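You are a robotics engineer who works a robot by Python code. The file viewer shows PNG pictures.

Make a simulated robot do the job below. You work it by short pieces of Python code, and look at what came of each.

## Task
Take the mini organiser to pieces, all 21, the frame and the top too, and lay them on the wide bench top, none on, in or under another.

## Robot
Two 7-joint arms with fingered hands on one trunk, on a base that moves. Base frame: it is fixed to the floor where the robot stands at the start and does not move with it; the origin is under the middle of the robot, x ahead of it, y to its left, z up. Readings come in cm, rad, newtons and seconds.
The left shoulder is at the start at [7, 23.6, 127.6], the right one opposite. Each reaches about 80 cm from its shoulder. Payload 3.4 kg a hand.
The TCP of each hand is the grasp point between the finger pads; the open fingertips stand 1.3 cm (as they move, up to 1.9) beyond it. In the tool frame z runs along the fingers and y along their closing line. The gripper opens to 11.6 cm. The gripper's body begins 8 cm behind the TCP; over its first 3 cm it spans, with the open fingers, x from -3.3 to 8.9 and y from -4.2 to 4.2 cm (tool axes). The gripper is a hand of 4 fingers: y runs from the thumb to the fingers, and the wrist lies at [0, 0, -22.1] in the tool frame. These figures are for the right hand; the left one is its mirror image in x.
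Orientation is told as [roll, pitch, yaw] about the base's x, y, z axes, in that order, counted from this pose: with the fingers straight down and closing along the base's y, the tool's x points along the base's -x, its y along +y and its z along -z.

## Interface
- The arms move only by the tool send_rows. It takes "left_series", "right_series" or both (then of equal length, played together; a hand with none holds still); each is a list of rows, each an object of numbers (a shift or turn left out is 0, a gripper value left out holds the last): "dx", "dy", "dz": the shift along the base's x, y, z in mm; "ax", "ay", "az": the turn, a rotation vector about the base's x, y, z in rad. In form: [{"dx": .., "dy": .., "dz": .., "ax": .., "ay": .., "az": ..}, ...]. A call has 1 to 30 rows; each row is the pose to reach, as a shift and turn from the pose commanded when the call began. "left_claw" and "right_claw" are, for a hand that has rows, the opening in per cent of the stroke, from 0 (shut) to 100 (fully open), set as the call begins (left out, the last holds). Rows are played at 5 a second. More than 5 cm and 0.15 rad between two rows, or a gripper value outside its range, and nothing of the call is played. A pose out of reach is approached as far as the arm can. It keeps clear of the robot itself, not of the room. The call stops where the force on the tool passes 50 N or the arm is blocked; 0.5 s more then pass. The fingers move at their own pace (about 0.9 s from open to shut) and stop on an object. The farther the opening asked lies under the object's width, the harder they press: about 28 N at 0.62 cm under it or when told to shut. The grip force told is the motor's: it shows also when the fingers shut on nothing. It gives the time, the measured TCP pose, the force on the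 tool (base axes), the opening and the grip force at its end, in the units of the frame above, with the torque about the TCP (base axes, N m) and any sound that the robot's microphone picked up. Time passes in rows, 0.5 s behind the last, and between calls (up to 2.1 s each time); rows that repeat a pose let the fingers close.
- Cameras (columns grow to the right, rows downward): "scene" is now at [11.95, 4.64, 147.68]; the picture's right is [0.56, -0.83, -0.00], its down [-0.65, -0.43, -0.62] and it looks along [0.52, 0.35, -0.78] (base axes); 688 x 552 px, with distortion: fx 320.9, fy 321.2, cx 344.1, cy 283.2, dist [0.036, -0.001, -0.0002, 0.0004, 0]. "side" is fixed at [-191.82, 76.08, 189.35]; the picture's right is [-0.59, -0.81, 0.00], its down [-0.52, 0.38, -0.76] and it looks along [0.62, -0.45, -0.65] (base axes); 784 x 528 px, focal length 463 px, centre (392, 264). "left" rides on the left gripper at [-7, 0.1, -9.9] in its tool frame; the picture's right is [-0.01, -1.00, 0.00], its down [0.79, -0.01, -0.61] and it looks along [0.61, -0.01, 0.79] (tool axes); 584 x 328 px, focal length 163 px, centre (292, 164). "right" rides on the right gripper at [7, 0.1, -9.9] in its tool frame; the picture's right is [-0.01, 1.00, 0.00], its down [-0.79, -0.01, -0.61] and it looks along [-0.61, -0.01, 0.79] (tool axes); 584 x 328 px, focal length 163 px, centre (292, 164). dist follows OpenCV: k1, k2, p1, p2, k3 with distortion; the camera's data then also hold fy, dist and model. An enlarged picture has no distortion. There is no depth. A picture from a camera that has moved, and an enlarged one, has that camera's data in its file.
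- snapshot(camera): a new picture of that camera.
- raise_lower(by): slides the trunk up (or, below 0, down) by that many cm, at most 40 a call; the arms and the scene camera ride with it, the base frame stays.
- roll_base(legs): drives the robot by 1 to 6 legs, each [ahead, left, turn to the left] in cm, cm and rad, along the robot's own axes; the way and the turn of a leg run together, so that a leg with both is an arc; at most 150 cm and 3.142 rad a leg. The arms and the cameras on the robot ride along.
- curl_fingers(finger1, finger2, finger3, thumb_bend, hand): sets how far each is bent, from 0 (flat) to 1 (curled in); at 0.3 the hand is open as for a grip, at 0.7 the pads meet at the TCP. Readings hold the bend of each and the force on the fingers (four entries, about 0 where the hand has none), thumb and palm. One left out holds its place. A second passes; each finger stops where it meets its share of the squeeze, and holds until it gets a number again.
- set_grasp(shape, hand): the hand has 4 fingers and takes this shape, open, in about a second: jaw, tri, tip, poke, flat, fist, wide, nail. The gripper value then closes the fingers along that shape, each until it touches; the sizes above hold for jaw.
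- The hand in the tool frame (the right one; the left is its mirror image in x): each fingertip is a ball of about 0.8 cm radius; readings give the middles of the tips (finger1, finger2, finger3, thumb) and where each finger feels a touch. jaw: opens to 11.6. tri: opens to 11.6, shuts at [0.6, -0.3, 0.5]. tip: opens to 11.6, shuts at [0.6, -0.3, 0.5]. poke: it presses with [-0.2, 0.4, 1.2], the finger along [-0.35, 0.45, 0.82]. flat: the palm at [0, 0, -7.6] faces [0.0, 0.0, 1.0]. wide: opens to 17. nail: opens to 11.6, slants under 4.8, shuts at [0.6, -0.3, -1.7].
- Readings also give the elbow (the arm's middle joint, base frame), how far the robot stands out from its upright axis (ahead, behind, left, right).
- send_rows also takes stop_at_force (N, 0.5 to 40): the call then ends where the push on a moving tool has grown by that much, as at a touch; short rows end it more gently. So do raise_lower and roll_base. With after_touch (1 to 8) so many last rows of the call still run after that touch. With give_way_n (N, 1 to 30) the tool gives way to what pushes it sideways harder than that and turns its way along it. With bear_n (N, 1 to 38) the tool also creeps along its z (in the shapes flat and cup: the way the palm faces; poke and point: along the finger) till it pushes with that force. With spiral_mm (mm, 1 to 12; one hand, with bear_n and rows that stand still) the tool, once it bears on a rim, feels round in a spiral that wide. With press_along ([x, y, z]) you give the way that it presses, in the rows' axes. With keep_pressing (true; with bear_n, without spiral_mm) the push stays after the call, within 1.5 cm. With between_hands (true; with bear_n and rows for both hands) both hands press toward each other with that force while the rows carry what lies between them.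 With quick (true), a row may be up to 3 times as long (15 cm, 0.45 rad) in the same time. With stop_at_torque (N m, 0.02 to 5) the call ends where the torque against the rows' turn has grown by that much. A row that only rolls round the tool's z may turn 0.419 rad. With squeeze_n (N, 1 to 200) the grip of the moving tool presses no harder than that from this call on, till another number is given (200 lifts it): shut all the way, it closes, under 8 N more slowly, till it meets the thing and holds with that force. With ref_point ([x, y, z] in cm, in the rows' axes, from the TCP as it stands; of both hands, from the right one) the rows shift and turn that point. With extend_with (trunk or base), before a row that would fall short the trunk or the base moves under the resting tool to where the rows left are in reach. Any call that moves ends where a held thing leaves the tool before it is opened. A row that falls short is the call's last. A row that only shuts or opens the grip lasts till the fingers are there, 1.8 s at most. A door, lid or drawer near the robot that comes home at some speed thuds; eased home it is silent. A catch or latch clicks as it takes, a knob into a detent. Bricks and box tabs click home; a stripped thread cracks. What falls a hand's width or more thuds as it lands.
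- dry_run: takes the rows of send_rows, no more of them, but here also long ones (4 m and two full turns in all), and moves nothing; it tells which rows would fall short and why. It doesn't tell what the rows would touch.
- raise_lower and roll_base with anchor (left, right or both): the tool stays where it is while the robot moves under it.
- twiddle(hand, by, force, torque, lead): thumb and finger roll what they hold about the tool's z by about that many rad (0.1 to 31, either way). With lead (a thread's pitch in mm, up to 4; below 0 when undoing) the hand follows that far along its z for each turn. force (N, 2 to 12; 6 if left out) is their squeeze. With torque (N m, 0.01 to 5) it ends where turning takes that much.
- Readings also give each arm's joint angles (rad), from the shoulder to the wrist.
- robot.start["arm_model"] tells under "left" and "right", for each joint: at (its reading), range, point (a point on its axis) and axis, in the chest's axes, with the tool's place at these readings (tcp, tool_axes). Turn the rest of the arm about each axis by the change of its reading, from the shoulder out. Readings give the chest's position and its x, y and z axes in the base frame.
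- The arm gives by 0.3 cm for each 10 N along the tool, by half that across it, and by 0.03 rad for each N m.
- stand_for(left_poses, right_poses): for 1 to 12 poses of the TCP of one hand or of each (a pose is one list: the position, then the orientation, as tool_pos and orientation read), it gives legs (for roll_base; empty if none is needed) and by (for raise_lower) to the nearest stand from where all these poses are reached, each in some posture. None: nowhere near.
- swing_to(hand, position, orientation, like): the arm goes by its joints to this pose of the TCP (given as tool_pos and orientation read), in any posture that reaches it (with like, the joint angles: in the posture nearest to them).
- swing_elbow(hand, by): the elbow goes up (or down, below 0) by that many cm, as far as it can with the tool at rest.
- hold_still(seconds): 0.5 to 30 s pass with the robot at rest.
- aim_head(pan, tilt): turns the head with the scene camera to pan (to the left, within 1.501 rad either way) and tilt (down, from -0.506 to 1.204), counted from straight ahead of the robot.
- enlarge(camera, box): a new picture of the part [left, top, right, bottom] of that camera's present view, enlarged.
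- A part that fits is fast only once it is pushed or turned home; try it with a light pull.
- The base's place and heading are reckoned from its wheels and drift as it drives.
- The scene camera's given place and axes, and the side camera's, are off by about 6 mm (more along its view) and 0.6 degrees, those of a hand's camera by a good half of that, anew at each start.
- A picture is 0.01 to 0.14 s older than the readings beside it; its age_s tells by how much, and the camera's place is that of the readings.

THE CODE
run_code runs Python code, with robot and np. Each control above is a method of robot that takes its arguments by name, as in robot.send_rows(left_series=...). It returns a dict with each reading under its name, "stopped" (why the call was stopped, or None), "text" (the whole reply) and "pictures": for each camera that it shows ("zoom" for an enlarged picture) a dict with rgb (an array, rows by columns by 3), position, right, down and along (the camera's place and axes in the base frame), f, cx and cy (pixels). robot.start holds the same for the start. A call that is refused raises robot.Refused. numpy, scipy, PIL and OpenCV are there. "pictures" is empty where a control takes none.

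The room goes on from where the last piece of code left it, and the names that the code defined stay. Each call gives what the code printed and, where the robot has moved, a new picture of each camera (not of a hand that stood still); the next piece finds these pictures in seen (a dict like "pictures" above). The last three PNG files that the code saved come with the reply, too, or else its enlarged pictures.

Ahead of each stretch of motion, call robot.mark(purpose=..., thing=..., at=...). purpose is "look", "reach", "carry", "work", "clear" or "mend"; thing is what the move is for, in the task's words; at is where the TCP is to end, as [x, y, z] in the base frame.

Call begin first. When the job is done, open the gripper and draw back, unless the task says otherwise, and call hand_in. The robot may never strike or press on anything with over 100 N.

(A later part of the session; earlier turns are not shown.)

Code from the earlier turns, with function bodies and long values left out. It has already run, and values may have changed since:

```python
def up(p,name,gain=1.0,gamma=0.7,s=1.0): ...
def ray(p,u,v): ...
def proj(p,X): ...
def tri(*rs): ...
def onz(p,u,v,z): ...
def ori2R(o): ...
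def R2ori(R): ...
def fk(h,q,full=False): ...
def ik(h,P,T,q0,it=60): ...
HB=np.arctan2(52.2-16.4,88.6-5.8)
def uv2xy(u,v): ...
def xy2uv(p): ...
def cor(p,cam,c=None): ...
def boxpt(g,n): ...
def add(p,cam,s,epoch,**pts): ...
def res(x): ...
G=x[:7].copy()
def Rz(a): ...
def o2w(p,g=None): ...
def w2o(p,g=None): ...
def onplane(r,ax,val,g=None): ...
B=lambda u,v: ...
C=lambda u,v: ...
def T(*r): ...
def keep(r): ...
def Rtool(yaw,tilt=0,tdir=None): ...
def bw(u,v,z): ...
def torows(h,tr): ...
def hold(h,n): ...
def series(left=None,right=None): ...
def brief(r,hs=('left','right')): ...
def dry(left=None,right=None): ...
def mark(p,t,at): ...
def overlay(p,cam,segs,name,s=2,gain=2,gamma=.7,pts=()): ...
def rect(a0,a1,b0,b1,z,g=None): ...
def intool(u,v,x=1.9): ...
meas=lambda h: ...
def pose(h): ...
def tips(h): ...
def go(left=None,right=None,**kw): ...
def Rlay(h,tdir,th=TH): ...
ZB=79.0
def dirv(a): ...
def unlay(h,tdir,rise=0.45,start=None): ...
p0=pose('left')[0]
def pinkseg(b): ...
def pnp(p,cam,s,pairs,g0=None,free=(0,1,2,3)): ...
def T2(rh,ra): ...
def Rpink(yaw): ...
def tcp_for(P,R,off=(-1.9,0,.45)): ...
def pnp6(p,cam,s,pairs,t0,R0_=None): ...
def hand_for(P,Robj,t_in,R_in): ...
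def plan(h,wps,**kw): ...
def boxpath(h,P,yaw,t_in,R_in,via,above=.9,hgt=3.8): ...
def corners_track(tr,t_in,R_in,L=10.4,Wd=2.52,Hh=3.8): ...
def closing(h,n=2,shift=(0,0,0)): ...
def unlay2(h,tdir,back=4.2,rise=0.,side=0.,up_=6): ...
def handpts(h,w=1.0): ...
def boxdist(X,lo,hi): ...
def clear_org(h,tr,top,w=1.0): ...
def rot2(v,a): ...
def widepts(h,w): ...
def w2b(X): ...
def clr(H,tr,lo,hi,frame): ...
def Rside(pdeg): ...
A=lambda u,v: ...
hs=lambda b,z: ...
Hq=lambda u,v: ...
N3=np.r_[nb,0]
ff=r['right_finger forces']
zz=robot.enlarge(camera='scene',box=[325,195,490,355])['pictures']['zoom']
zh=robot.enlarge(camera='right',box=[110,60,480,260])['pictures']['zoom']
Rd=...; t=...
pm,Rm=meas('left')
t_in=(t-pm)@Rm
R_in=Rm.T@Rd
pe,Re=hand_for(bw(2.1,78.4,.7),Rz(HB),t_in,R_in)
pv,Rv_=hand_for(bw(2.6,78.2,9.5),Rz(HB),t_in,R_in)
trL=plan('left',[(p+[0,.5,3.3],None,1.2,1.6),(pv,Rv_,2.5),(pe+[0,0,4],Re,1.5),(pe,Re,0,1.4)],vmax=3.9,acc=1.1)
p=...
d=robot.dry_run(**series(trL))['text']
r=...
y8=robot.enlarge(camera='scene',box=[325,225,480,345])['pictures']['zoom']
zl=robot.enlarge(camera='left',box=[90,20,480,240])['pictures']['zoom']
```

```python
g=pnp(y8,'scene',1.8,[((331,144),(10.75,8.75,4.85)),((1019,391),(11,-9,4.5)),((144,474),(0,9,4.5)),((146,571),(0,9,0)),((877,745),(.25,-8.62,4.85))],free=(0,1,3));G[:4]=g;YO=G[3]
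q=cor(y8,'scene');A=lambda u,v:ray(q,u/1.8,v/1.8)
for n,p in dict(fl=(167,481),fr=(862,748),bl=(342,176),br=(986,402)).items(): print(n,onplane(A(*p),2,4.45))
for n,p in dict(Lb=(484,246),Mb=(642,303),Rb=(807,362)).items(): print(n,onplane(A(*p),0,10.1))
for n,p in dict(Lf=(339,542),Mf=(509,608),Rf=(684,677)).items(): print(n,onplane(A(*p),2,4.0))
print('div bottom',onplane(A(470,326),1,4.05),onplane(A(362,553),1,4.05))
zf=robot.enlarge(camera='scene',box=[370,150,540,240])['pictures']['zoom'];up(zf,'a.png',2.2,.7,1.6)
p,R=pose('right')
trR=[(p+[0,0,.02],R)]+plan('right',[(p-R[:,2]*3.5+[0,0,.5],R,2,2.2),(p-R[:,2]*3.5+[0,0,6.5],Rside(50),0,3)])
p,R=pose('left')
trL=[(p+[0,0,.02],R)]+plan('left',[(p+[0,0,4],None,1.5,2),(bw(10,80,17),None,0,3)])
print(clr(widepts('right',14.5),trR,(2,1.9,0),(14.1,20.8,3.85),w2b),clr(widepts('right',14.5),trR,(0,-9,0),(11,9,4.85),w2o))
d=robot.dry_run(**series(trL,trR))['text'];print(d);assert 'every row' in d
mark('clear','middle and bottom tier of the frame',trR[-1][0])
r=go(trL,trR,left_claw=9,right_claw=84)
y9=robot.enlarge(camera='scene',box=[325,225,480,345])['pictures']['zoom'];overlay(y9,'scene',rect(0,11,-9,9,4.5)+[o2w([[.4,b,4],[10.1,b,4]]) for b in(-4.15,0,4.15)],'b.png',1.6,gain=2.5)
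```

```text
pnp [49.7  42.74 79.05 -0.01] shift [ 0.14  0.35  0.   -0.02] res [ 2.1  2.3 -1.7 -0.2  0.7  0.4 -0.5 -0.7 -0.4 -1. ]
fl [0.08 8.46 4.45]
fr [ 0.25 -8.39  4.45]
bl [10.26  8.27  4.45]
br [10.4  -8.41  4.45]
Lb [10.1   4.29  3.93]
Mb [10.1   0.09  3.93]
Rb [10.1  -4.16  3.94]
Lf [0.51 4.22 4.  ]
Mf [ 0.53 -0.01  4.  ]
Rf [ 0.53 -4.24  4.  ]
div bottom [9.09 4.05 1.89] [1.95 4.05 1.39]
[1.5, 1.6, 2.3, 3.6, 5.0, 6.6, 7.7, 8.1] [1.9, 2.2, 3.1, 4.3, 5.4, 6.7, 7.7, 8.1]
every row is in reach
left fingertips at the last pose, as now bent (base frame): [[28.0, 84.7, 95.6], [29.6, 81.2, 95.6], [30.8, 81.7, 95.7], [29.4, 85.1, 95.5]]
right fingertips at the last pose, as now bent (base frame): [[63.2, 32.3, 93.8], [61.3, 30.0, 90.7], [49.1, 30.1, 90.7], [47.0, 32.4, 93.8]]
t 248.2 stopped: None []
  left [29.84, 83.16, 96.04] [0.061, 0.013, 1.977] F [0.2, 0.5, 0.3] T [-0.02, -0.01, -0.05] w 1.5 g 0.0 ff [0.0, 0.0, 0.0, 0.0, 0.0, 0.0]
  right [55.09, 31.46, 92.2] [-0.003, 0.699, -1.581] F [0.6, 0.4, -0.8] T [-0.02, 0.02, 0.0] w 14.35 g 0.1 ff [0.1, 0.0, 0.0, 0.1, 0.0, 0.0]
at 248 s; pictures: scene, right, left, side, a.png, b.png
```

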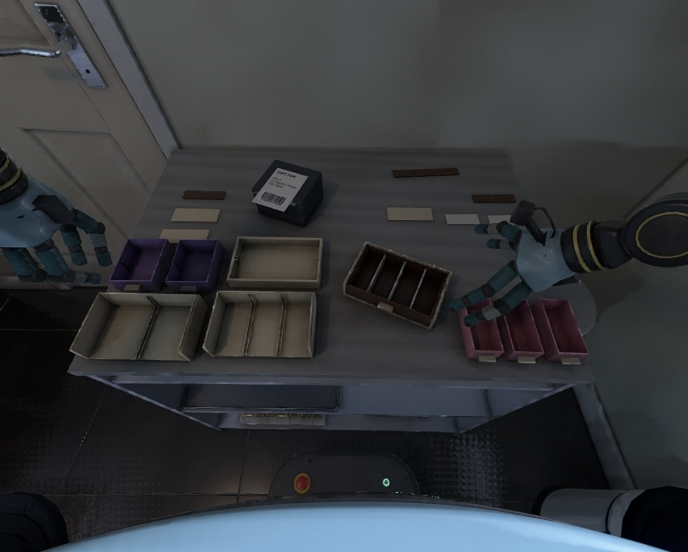

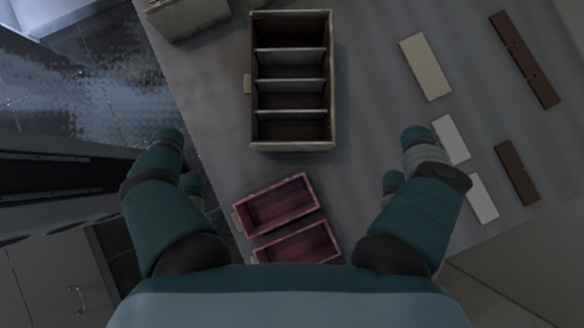

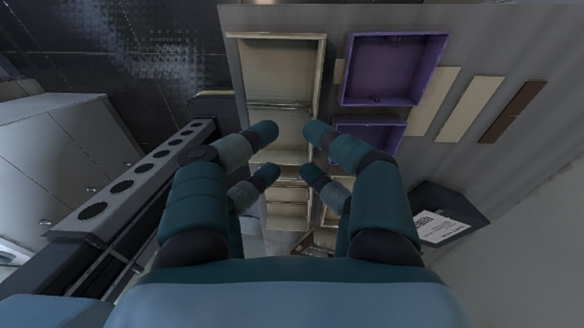

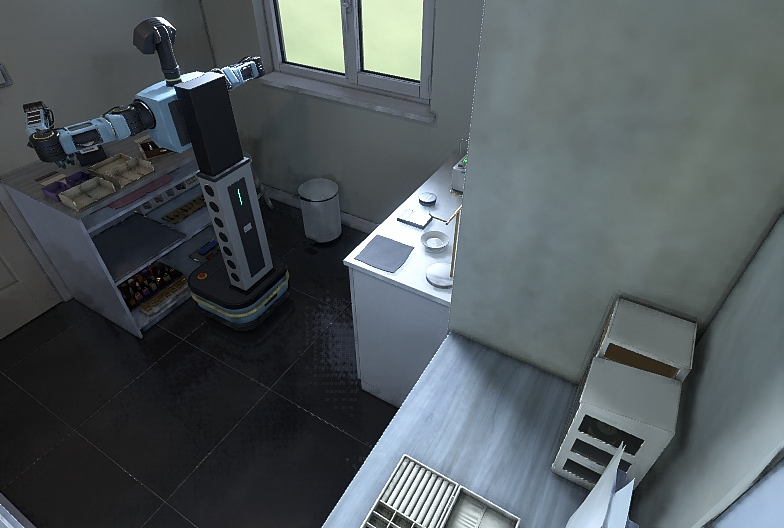

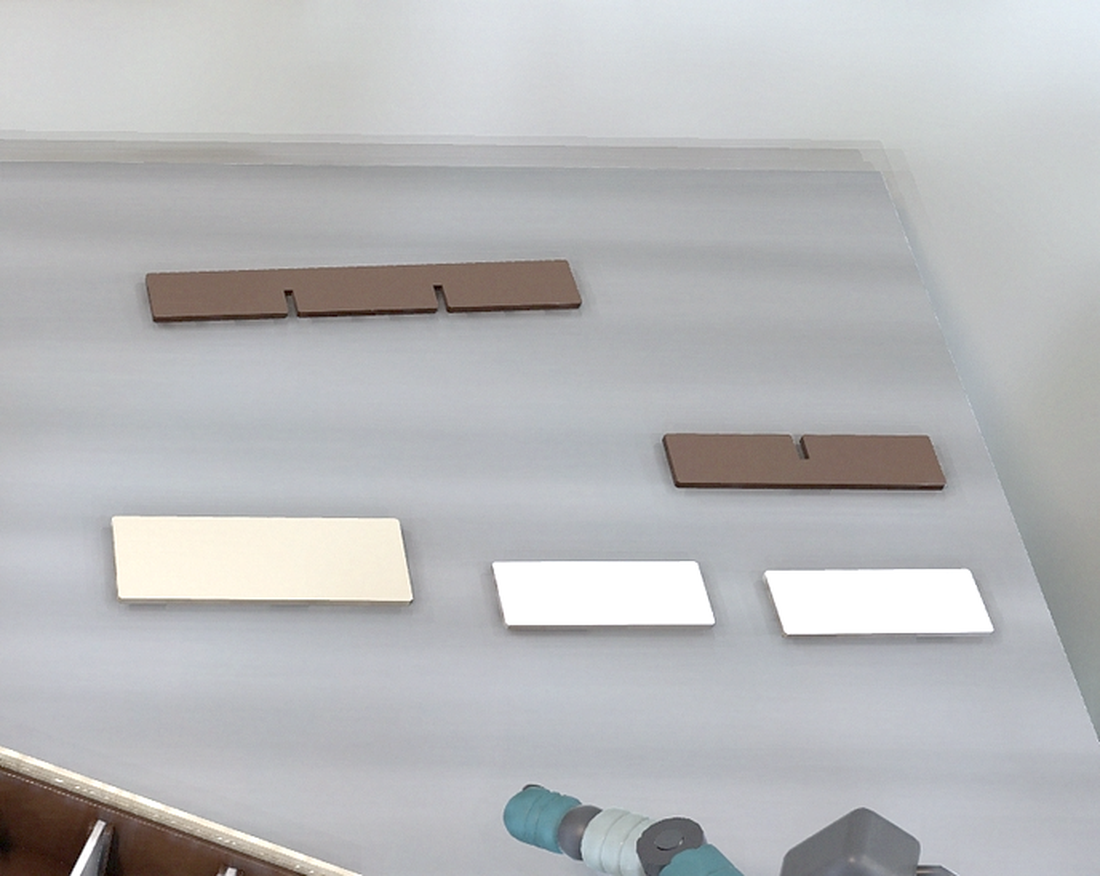

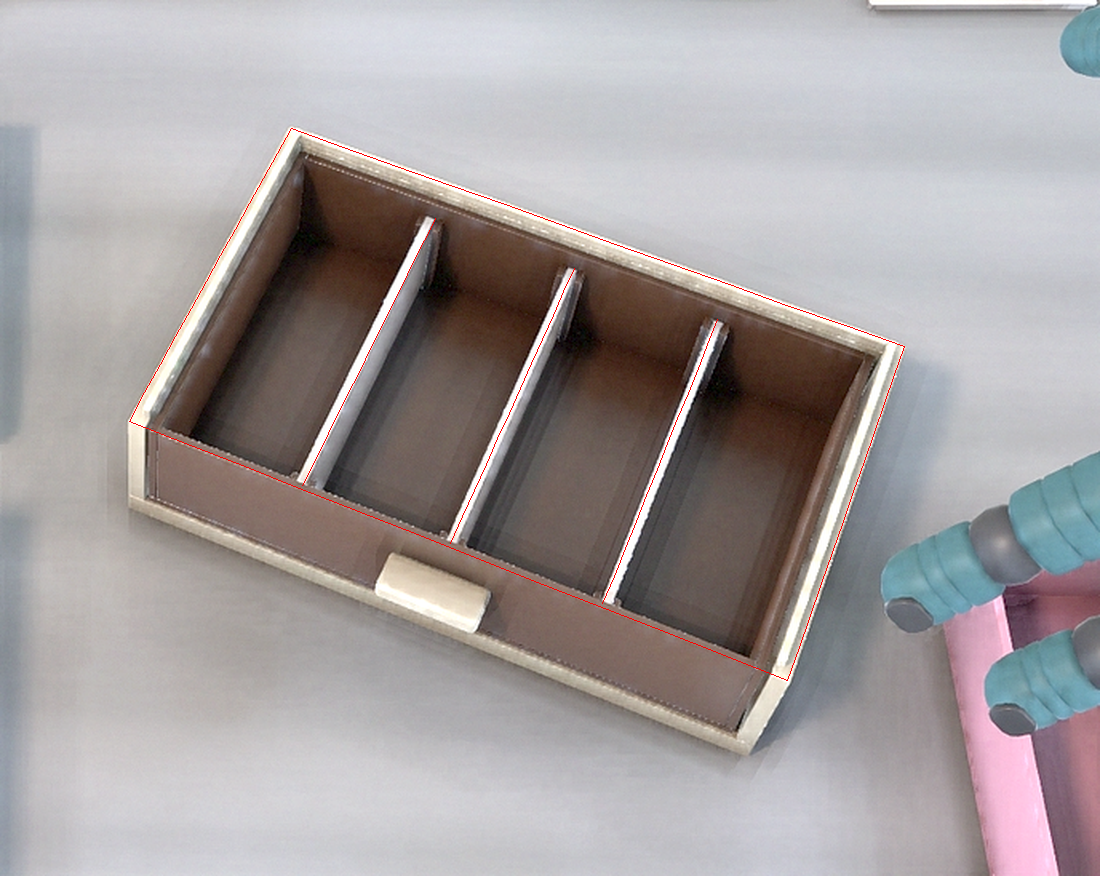

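```python
R0y=Rtool(YO)
gB=o2w([5.3,4.05,3.52]);mark('reach','left divider of the brown drawer',gB)
trR=plan('right',[(gB+[0,-5,7.5],Rtool(YO-.35,.1,YO+np.pi/2),4),(gB+[0,0,5.2],R0y,1.5),(gB+[0,0,3.1],R0y,0,1.4)])
print(clear_org('right',trR,4.85,1.3))
d=robot.dry_run(**series(right=trR))['text'];print(len(trR),d);assert 'every row' in d
r=go(right=trR,right_claw=8);print(w2o(tips('right')))
bsegs=rect(0,11,-9,9,4.5)+[o2w([[.4,b,3.95],[10.1,b,3.95]]) for b in(-4.22,0,4.22)]
zh=robot.enlarge(camera='right',box=[170,40,420,220])['pictures']['zoom'];overlay(zh,'right',bsegs,'a.png',2,pts=tips('right'))
q=cor(zf,'scene');print([xy2uv(onz(q,u/1.6,v/1.6,79.3)) for u,v in[(112,517),(119,599),(413,601),(507,625),(714,624),(785,634),(994,631),(147,274),(581,303)]])
```

```text
[6.6, 6.4, 6.0, 5.6, 5.3, 5.1, 5.0, 4.9, 4.9, 4.8, 4.8, 4.5, 3.8, 3.2, 2.6, 1.3, 0.5]
17 every row is in reach
right fingertips at the last pose, as now bent (base frame): [[53.1, 54.7, 86.1], [56.9, 54.7, 86.1], [56.9, 38.8, 86.1], [53.1, 38.8, 86.1]]
t 253.0 stopped: None []
  right [55.05, 46.89, 85.79] [-0.003, 0.001, -0.007] F [0.6, 0.2, -1.3] T [0.02, 0.01, -0.01] w 1.43 g 0.1 ff [0.0, 0.0, 0.1, 0.0, 0.1, 0.0]
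[[3.49 5.72 6.41]
 [7.2  5.66 6.28]
 [7.22 2.72 6.26]
 [3.43 2.68 6.35]]
[array([40.14, 33.2 ]), array([36.1 , 33.15]), array([36.22, 22.73]), array([35.15, 19.57]), array([35.35, 12.29]), array([34.93,  9.89]), array([35.22,  2.53]), array([53.61, 31.15]), array([52.22, 14.14])]
at 253 s; pictures: scene, right, side, a.png
```

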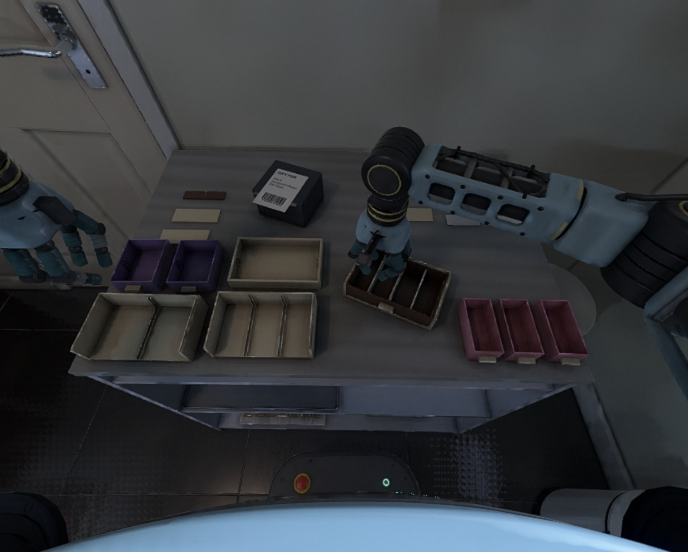

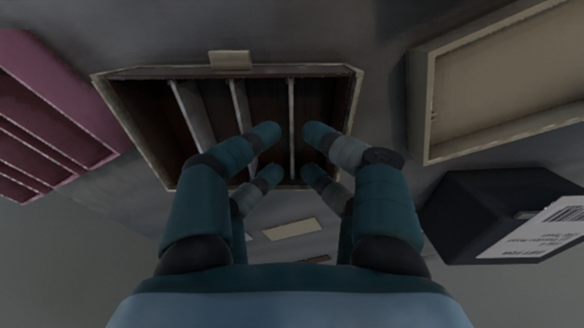

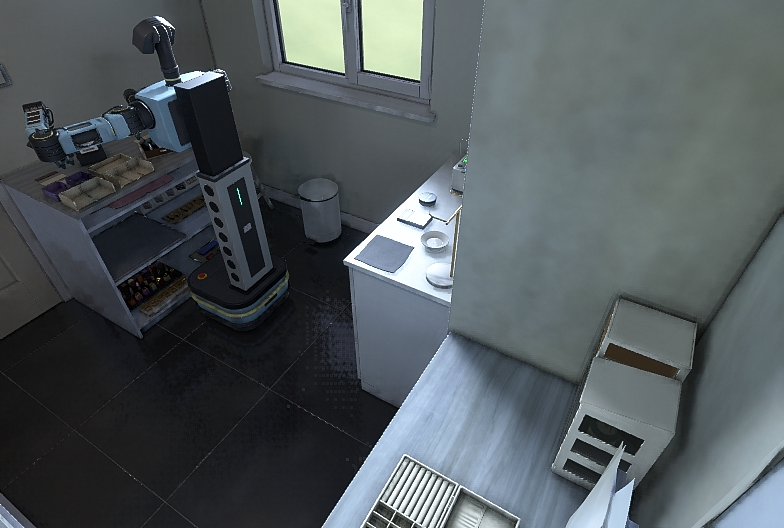

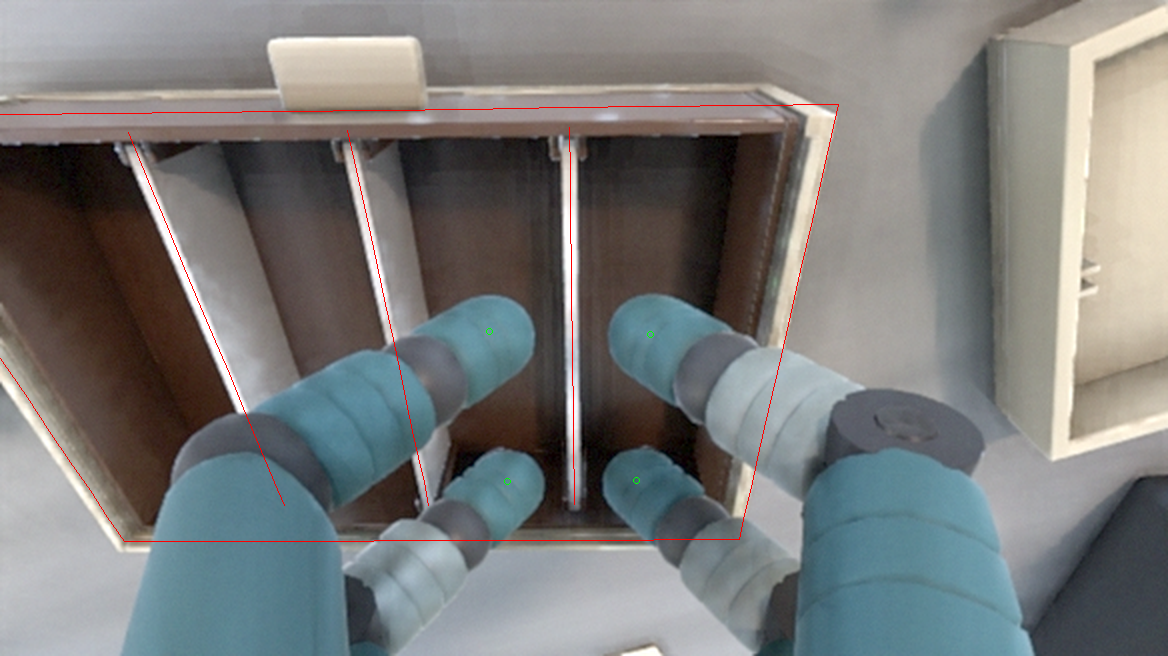

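```python
def laywp(h,st,uv,td,th,z,via,lift=5.4):
    pl=bw(uv[0],uv[1],z);Rl=Rlay(h,td,th)
    return plan(h,[(st[0]+[0,0,lift],None,1.2,1.4),via,(pl+[0,0,3.3],Rl,2.5),(pl,Rl,0,1.3)],start=st),pl,Rl
p,R=pose('right');gB=np.r_[p[:2]+[0,-.05],G[2]+3.52];st=(gB,R0y)
trR,pl,Rl=laywp('right',st,(38.2,40.8),HB+.03,.7,2.4,(bw(33,39.5,10.5),Rtool(HB-1.2,.35,HB),4))
H=handpts('right',1.0);PR=lambda X:X-[0,0,79]
print('tier',clear_org('right',trR,4.85));print('printer',clr(H,trR,(60.5,66.8,0),(76,80,10),PR))
un=[(pl-N3*3.5,Rl),(pl-N3*4+[0,0,3],Rl)];print('withdraw',clear_org('right',un,4.85),clr(H,un,(60.5,66.8,0),(76,80,10),PR),clr(H,un,(17,47.7,0),(28.4,66,2.9),w2b))
mark('reach','left divider of the brown drawer',gB)
r=go(right=plan('right',[(gB,R0y,0,1.1)]))
assert r['stopped'] is None and np.linalg.norm(r['right_force'])<3
c,st=closing('right',2)
trR,pl,Rl=laywp('right',st,(38.2,40.8),HB+.03,.7,2.4,(bw(33,39.5,10.5),Rtool(HB-1.2,.35,HB),4));trR=c+trR
d=robot.dry_run(**series(right=trR))['text'];print(len(trR),d)
assert 'every row' in d and min(clr(H,trR,(60.5,66.8,0),(76,80,10),PR))>1.5
mark('carry','left divider of the brown drawer',pl)
r=go(right=trR,right_claw=0,squeeze_n=12)
zh=robot.enlarge(camera='right',box=[150,30,450,230])['pictures']['zoom'];up(zh,'b.png',2,.7,1.2)
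```

```text
tier [-0.8, -0.2, 1.2, 2.5, 2.9, 3.0, 3.1, 3.2, 3.4, 4.4, 5.6, 5.2, 4.8, 5.1, 5.2, 4.7, 4.0, 3.5]
printer [15.1, 15.1, 15.1, 15.1, 14.5, 13.7, 12.1, 10.8, 9.8, 8.9, 8.1, 7.2, 6.4, 5.1, 4.0, 3.1, 2.7, 2.6]
withdraw [0.7, 1.7] [4.2, 5.1] [4.1, 4.5]
t 254.4 stopped: None []
  right [55.01, 46.6, 82.56] [-0.005, 0.003, -0.009] F [0.8, 1.0, -0.3] T [-0.02, 0.0, -0.02] w 1.43 g 0.1 ff [0.0, 0.1, 0.0, 0.0, 0.0, 0.1]
20 every row is in reach
right fingertips at the last pose, as now bent (base frame): [[71.5, 60.7, 82.0], [73.2, 57.3, 82.0], [71.1, 56.3, 80.0], [69.4, 59.7, 80.1]]
t 259.4 stopped: None []
  right [71.11, 58.27, 81.47] [0.702, -0.007, -1.132] F [-0.7, -0.1, -0.2] T [0.03, -0.03, 0.02] w 0.04 g 12.5 ff [10.5, 11.2, 11.2, 0.0, 10.4, 0.0]
at 259 s; pictures: scene, right, side, b.png
```

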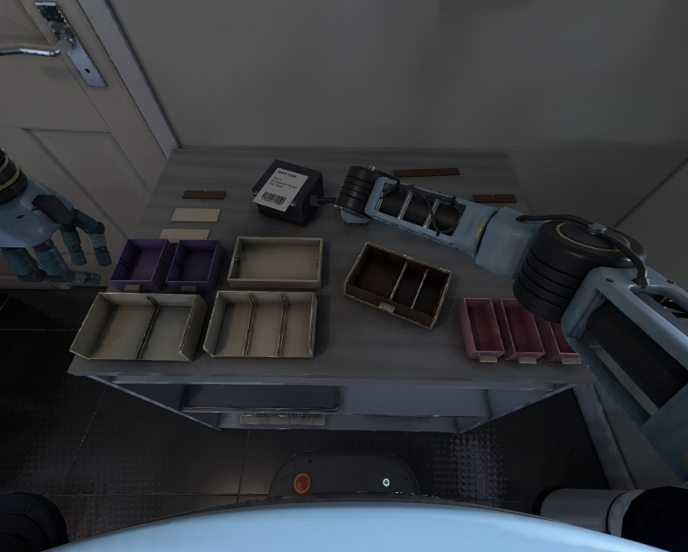

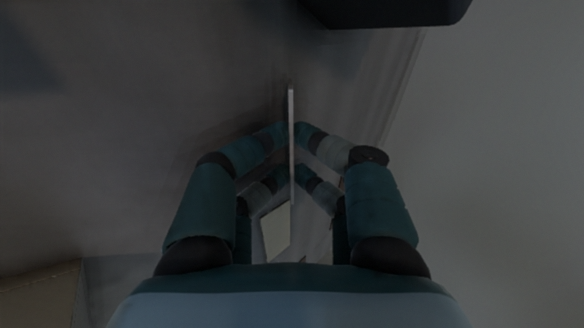

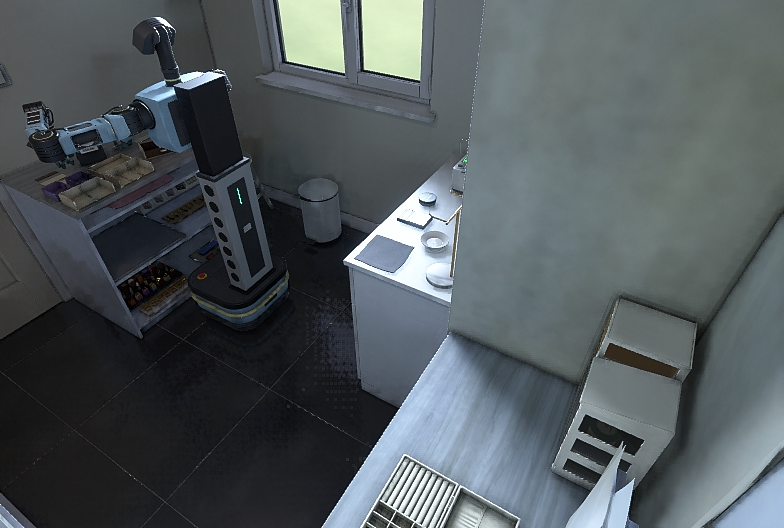

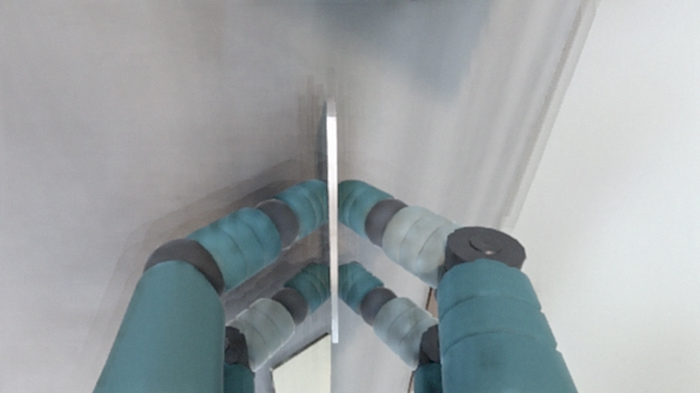

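```python
print(pose('right')); print(w2b(pose('right')[0]))
p=robot.snapshot(camera='scene')['pictures']['scene']
up(p,'s.png',s=2)
```

```text
(array([71.08, 58.37, 81.42]), array([[-0.42,  0.69,  0.58],
       [ 0.91,  0.33,  0.27],
       [-0.  ,  0.64, -0.76]]))
[[38.19 40.76  2.42]]
at 259 s; pictures: s.png
```

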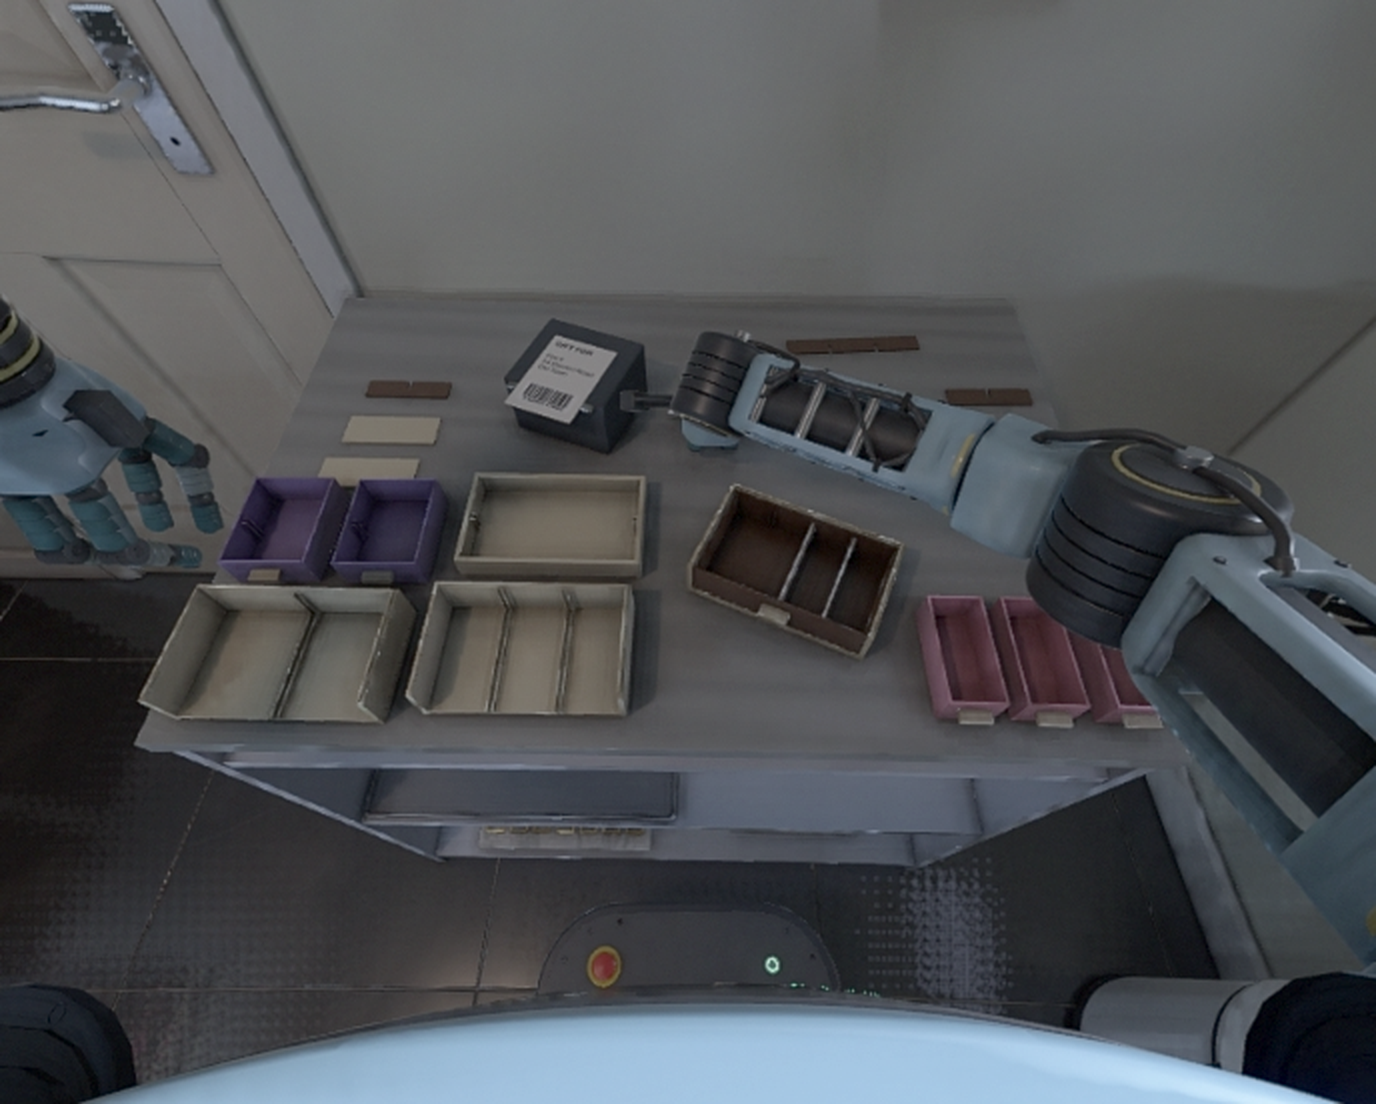

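```python
RR=Rtool(YO-np.pi/2); R0y=Rtool(YO)
tr=unlay2('right',HB+.03,back=3.3,rise=0,up_=7)
print(len(tr),clear_org('right',tr,4.85))
g2=o2w([5.3,-4.3,3.52])
tr2=plan('right',[(tr[-1][0]+[-1.5,-2,3.5],None,2.5,3.5),(g2+[0,0,6.5],R0y,2.5,4),(g2+[0,0,3.1],R0y,0,1.8)],start=tr[-1])
print(len(tr2),clear_org('right',tr2,4.85,1.4))
print(robot.dry_run(**series(None,tr+tr2))['text'][:300])
```

```text
7 [2.8, 1.9, 1.2, 1.4, 2.0, 3.1, 3.7]
15 [4.3, 5.8, 6.3, 5.5, 5.1, 4.9, 4.7, 4.5, 4.4, 4.2, 4.1, 4.0, 3.1, 1.4, 0.5]
every row is in reach
right fingertips at the last pose, as now bent (base frame): [[53.0, 39.0, 85.2], [56.8, 39.0, 85.1], [56.8, 37.7, 85.2], [53.0, 37.7, 85.2]]
at 259 s; pictures: scene, side
```

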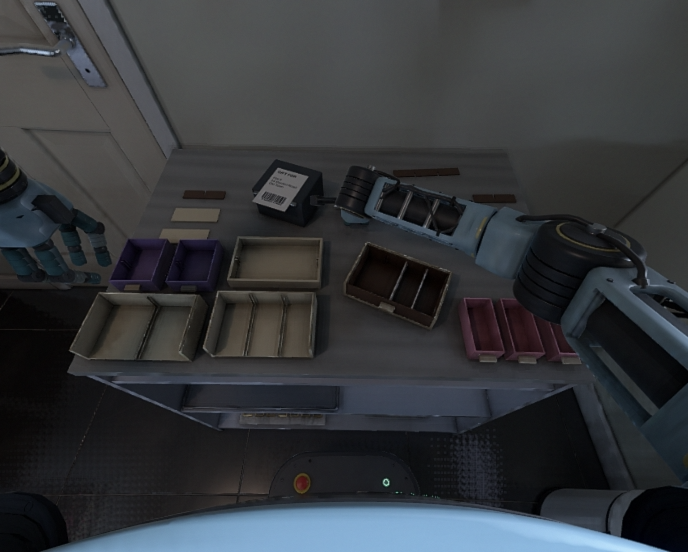

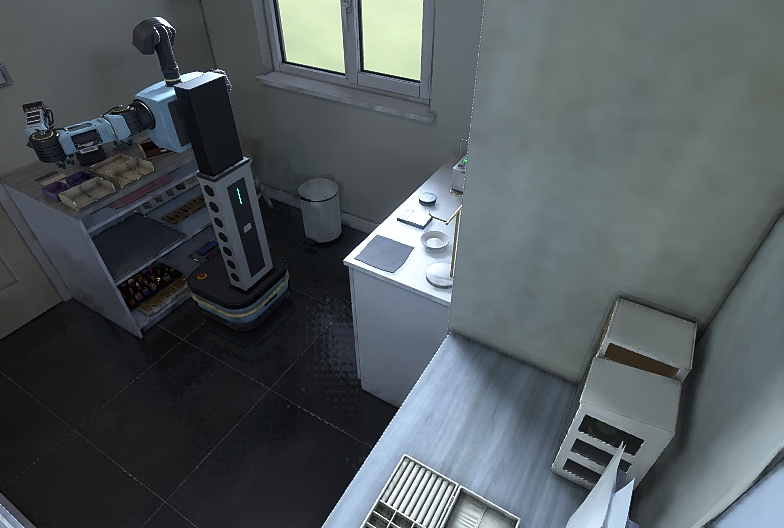

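```python
mark('clear','divider of the bottom drawer',tr[-1][0])
r=go(right=tr,right_claw=7)
mark('reach','divider of the bottom drawer',g2)
tr2=plan('right',[(pose('right')[0]+[-1.5,-2,3.5],None,2.5,3.5),(g2+[0,0,6.5],R0y,2.5,4),(g2+[0,0,3.1],R0y,0,1.8)])
r=go(right=tr2,right_claw=8)
pr=robot.snapshot(camera='right')['pictures']['right']
segs=[(o2w([0.6,-4.22,3.95]),o2w([10,-4.22,3.95])),(o2w([0.6,0,3.95]),o2w([10,0,3.95]))]+rect(0,11,-9,9,4.85)
overlay(pr,'right',segs,'r.png',s=2.5,pts=list(tips('right')))
print(w2o(tips('right')))
z=robot.enlarge(camera='scene',box=[320,160,500,340])['pictures']['zoom'];up(z,'z.png',gain=1.6)
```

```text
t 261.4 stopped: None []
  right [67.06, 56.54, 88.43] [0.702, -0.007, -1.132] F [1.2, 1.0, 0.5] T [0.0, -0.02, -0.01] w 1.18 g 0.0 ff [0.1, 0.0, 0.0, 0.1, 0.0, 0.0]
t 264.9 stopped: None []
  right [55.05, 38.5, 85.63] [0.004, 0.002, -0.004] F [0.5, -0.9, -0.3] T [-0.01, 0.0, 0.01] w 1.42 g 0.2 ff [0.0, 0.0, 0.1, 0.0, 0.1, 0.1]
[[ 3.49 -2.75  6.22]
 [ 7.31 -2.67  6.07]
 [ 7.3  -5.64  6.03]
 [ 3.47 -5.7   6.08]]
at 265 s; pictures: scene, right, side, r.png, z.png
```

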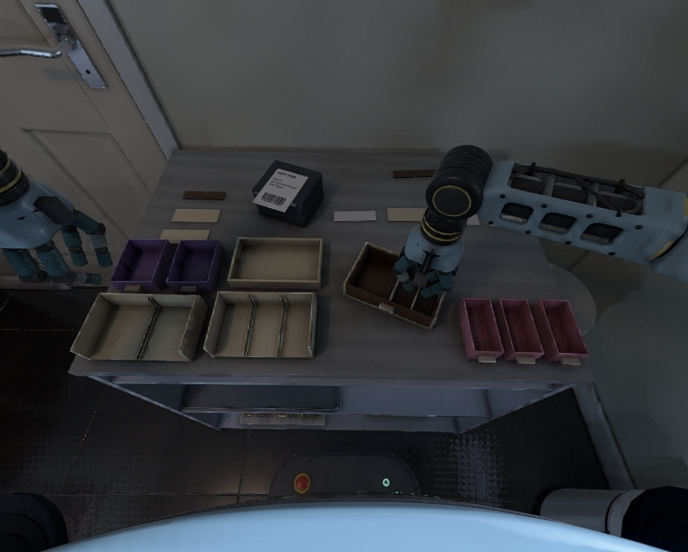

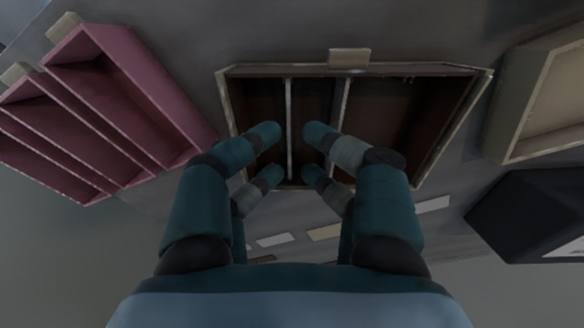

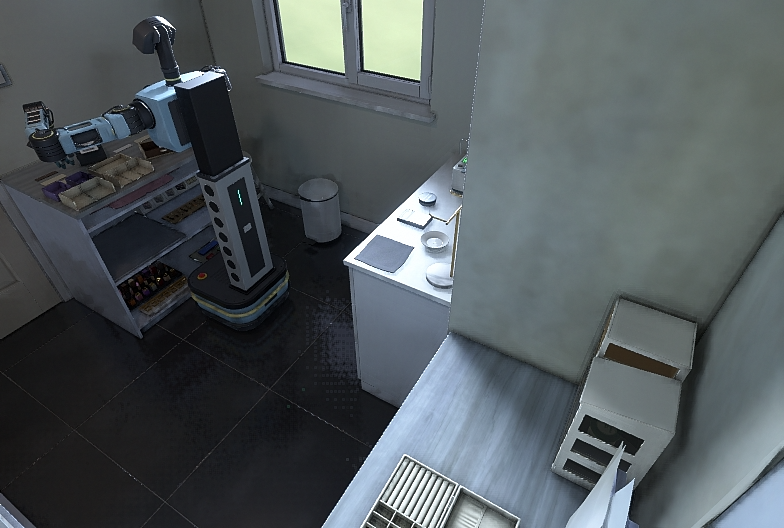

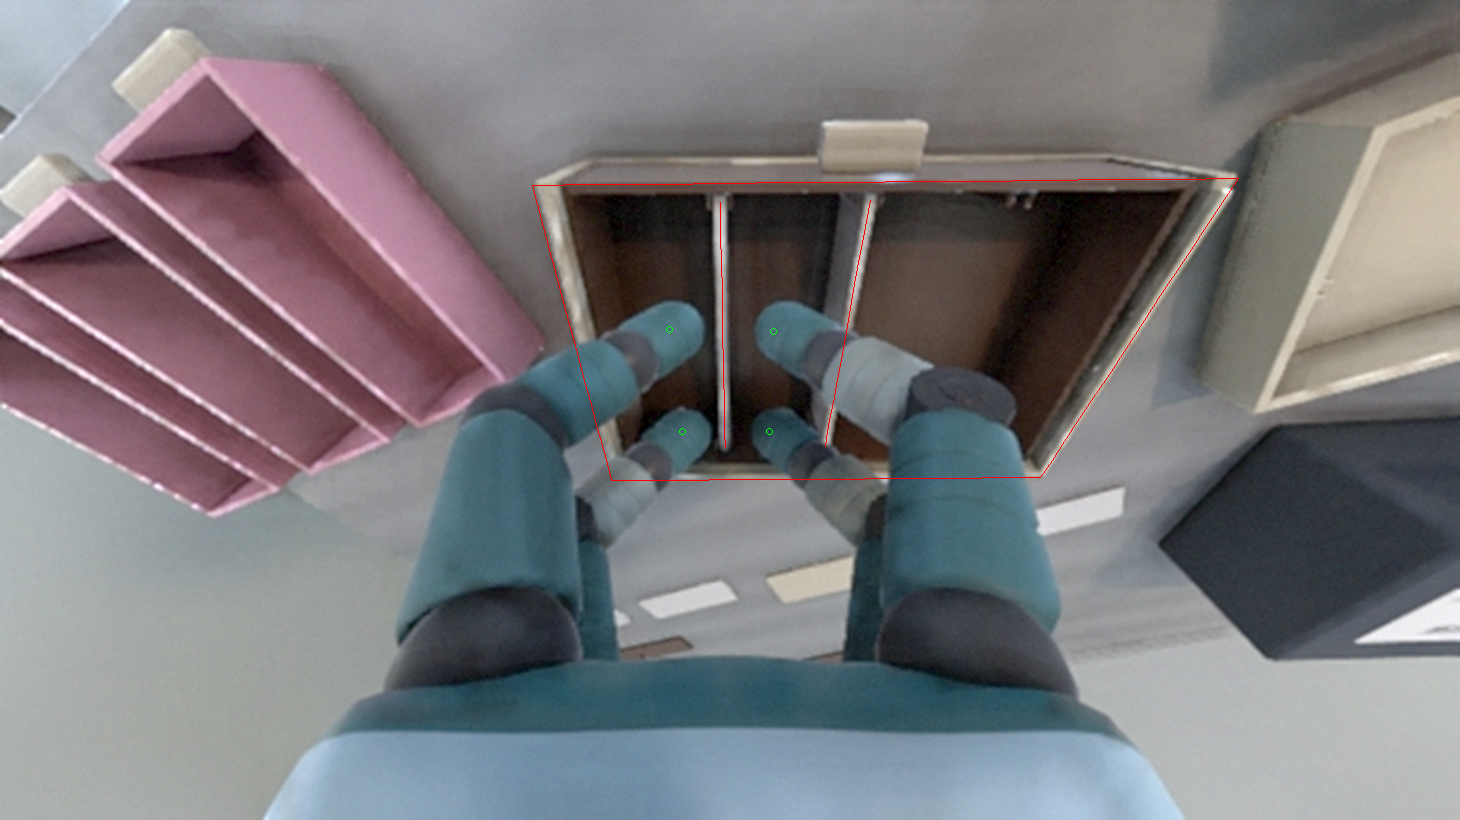

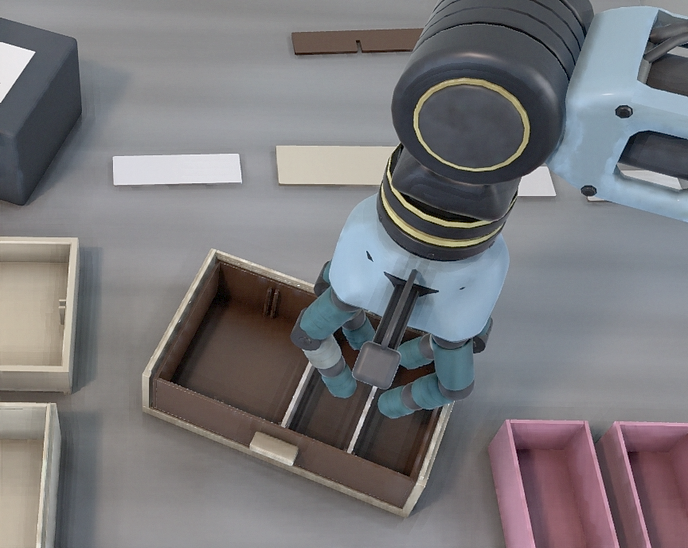

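```python
q=cor(z,'scene')
for uv in [(113,156),(240,154),(241,182),(114,185),(277,146),(278,184),(555,195),(588,200),(507,421),(590,421),(617,422)]:
    print(uv,w2b(onz(q,uv,ZB+.2 if uv[1]<300 else ZB+3.8)).round(1))
p0=pose('right')[0]
gp=p0+[-.05,-.12,0];gp[2]=g2[2]
mark('reach','divider of the bottom drawer',gp)
r=go(right=plan('right',[(gp,R0y,0,1.2)]),stop_at_force=4)
print(w2o(tips('right')))
```

```text
Traceback (most recent call last):
  File "code82", line 3, in <module>
    print(uv,w2b(onz(q,uv,ZB+.2 if uv[1]<300 else ZB+3.8)).round(1))
                 ~~~^^^^^^^^^^^^^^^^^^^^^^^^^^^^^^^^^^^^^
TypeError: onz() missing 1 required positional argument: 'z'
at 265 s; pictures: none, as the robot has not moved
```

```python
for uv in [(113,156),(240,154),(241,182),(114,185),(277,146),(278,184),(555,195),(588,200),(507,421),(590,421),(617,422)]:
    print(uv,w2b(onz(q,*uv,ZB+.2 if uv[1]<300 else ZB+3.8)).round(1))
p0=pose('right')[0]
gp=p0+[-.05,-.12,0];gp[2]=g2[2]
mark('reach','divider of the bottom drawer',gp)
r=go(right=plan('right',[(gp,R0y,0,1.2)]),stop_at_force=4)
print(w2o(tips('right')))
```

```text
(113, 156) [[38.8 46.   0.2]]
(240, 154) [[39.3 36.   0.2]]
(241, 182) [[36.3 36.1  0.2]]
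(114, 185) [[35.8 45.8  0.2]]
(277, 146) [[40.2 33.1  0.2]]
(278, 184) [[36.2 33.2  0.2]]
(555, 195) [[35.5 12.3  0.2]]
(588, 200) [[35.   9.9  0.2]]
(507, 421) [[13.6 20.8  3.8]]
(590, 421) [[13.7 15.7  3.8]]
(617, 422) [[13.7 14.1  3.8]]
t 266.6 stopped: None []
  right [55.03, 38.26, 82.52] [0.006, 0.0, -0.004] F [-0.2, -0.5, 0.2] T [0.04, 0.0, 0.0] w 1.42 g 0.2 ff [0.1, 0.0, 0.0, 0.0, 0.1, 0.1]
[[ 3.47 -2.99  3.11]
 [ 7.29 -2.91  2.97]
 [ 7.28 -5.88  2.92]
 [ 3.45 -5.94  2.96]]
at 267 s; pictures: scene, right, side
```

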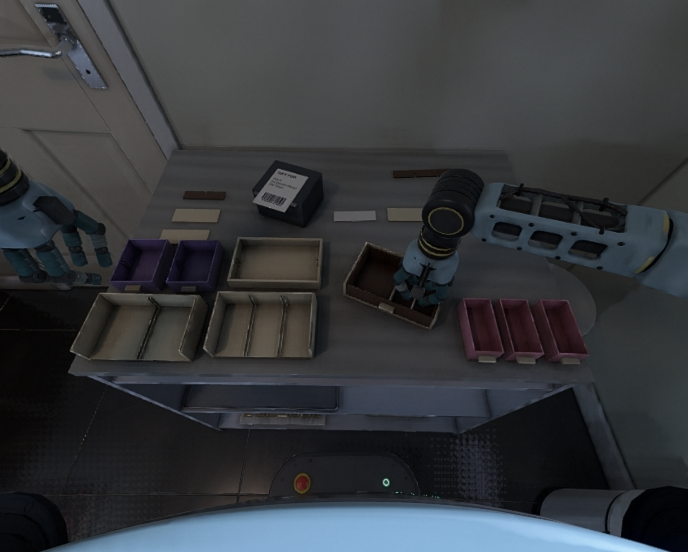

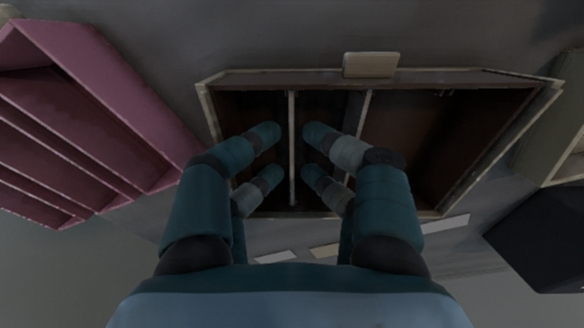

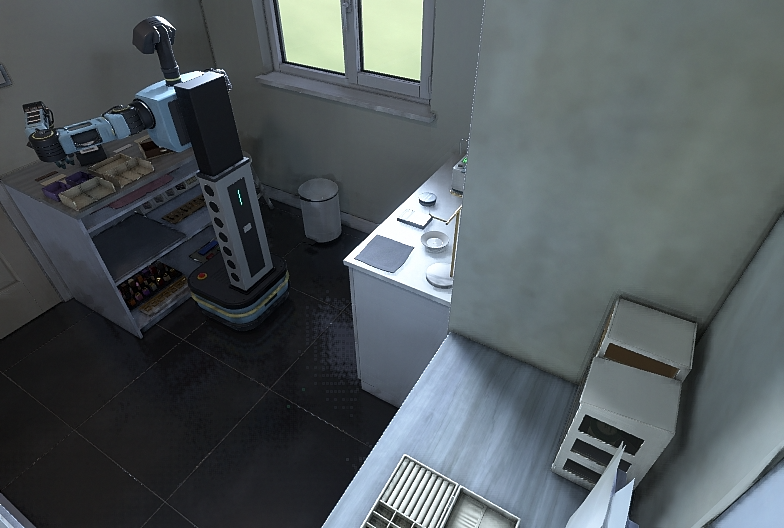

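```python
rows,st=closing('right',2,shift=(0,.05,0))
pl=bw(31.6,7.3,2.4);Rl=Rlay('right',HB,.7)
tr,pl,Rl=laywp('right',st,(31.6,7.3),HB,.7,2.4,(bw(27.5,14,11),Rlay('right',HB,.45),4,4))
print(len(tr),clear_org('right',tr,4.85,.3))
print(robot.dry_run(**series(None,rows+tr))['text'][:200])
for p,R in tr: print(w2b(p).round(1),np.round(np.arccos(-R[2,2]),2))
```

```text
20 [-0.8, -0.2, 1.1, 2.5, 2.9, 3.0, 3.1, 3.3, 3.4, 3.9, 4.9, 6.3, 7.7, 8.7, 10.1, 11.2, 10.8, 10.3, 9.7, 9.3]
every row is in reach
right fingertips at the last pose, as now bent (base frame): [[78.7, 27.3, 82.1], [80.3, 23.8, 82.0], [78.2, 22.9, 80.0], [76.7, 26.4, 80.0]]
[[15.5 28.8  4.5]] 0.0
[[15.5 28.8  5.9]] 0.0
[[15.5 28.8  7.3]] 0.0
[[15.5 28.7  8.6]] 0.0
[[16.1 27.9  9.1]] 0.03
[[17.1 26.7  9.2]] 0.07
[[18.4 25.2  9.4]] 0.12
[[19.6 23.7  9.7]] 0.16
[[20.8 22.2  9.9]] 0.21
[[22.  20.7 10.1]] 0.26
[[23.3 19.2 10.3]] 0.3
[[24.5 17.7 10.5]] 0.35
[[25.7 16.2 10.7]] 0.39
[[27.1 14.5 10.7]] 0.44
[[29.  11.6  9.1]] 0.54
[[30.5  9.2  7.2]] 0.63
[[31.3  7.9  5.7]] 0.68
[[31.5  7.4  4.5]] 0.7
[[31.6  7.3  3.2]] 0.7
[[31.6  7.3  2.4]] 0.7
at 267 s; pictures: scene, side
```

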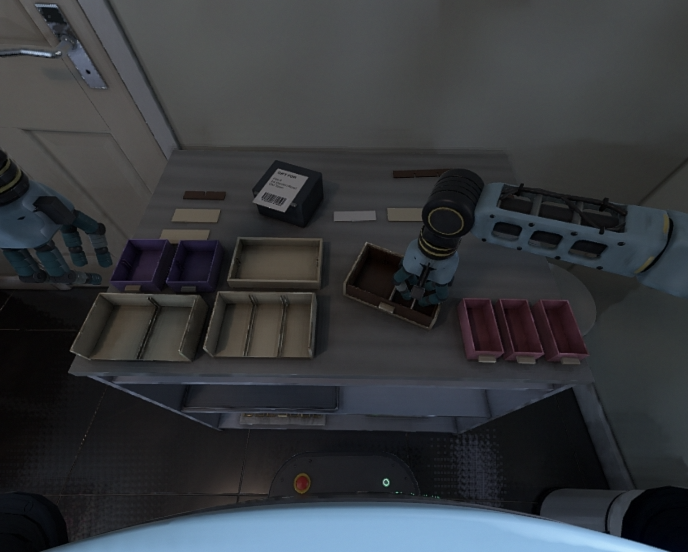

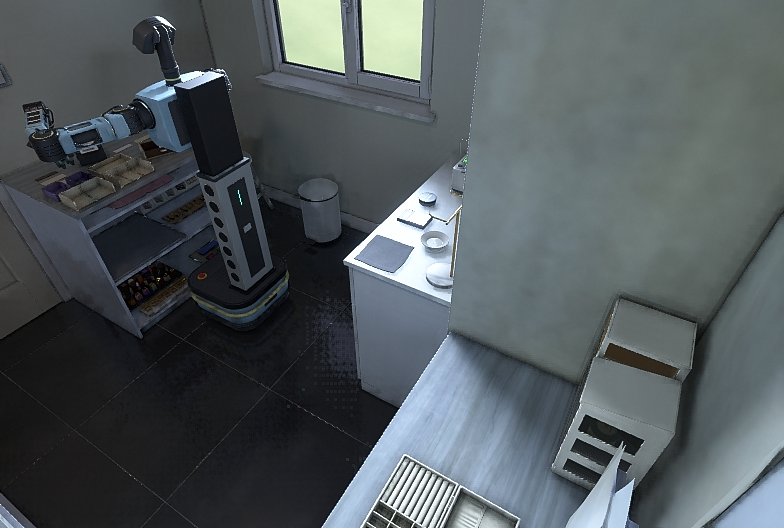

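```python
mark('carry','divider of the bottom drawer',pl)
r=go(right=rows+tr,right_claw=0,squeeze_n=12)
z=robot.enlarge(camera='scene',box=[330,150,600,366])['pictures']['zoom'];up(z,'z.png',gain=1.6)
pr=robot.snapshot(camera='right')['pictures']['right'];up(pr,'r.png',gain=1.8,s=2)
```

```text
t 272.2 stopped: None []
  right [78.04, 25.0, 81.32] [0.696, 0.003, -1.166] F [-0.2, -0.5, -0.8] T [-0.01, -0.02, 0.05] w 0.0 g 12.0 ff [10.9, 11.0, 10.9, 0.0, 10.9, 0.0]
at 272 s; pictures: scene, right, side, z.png, r.png
```

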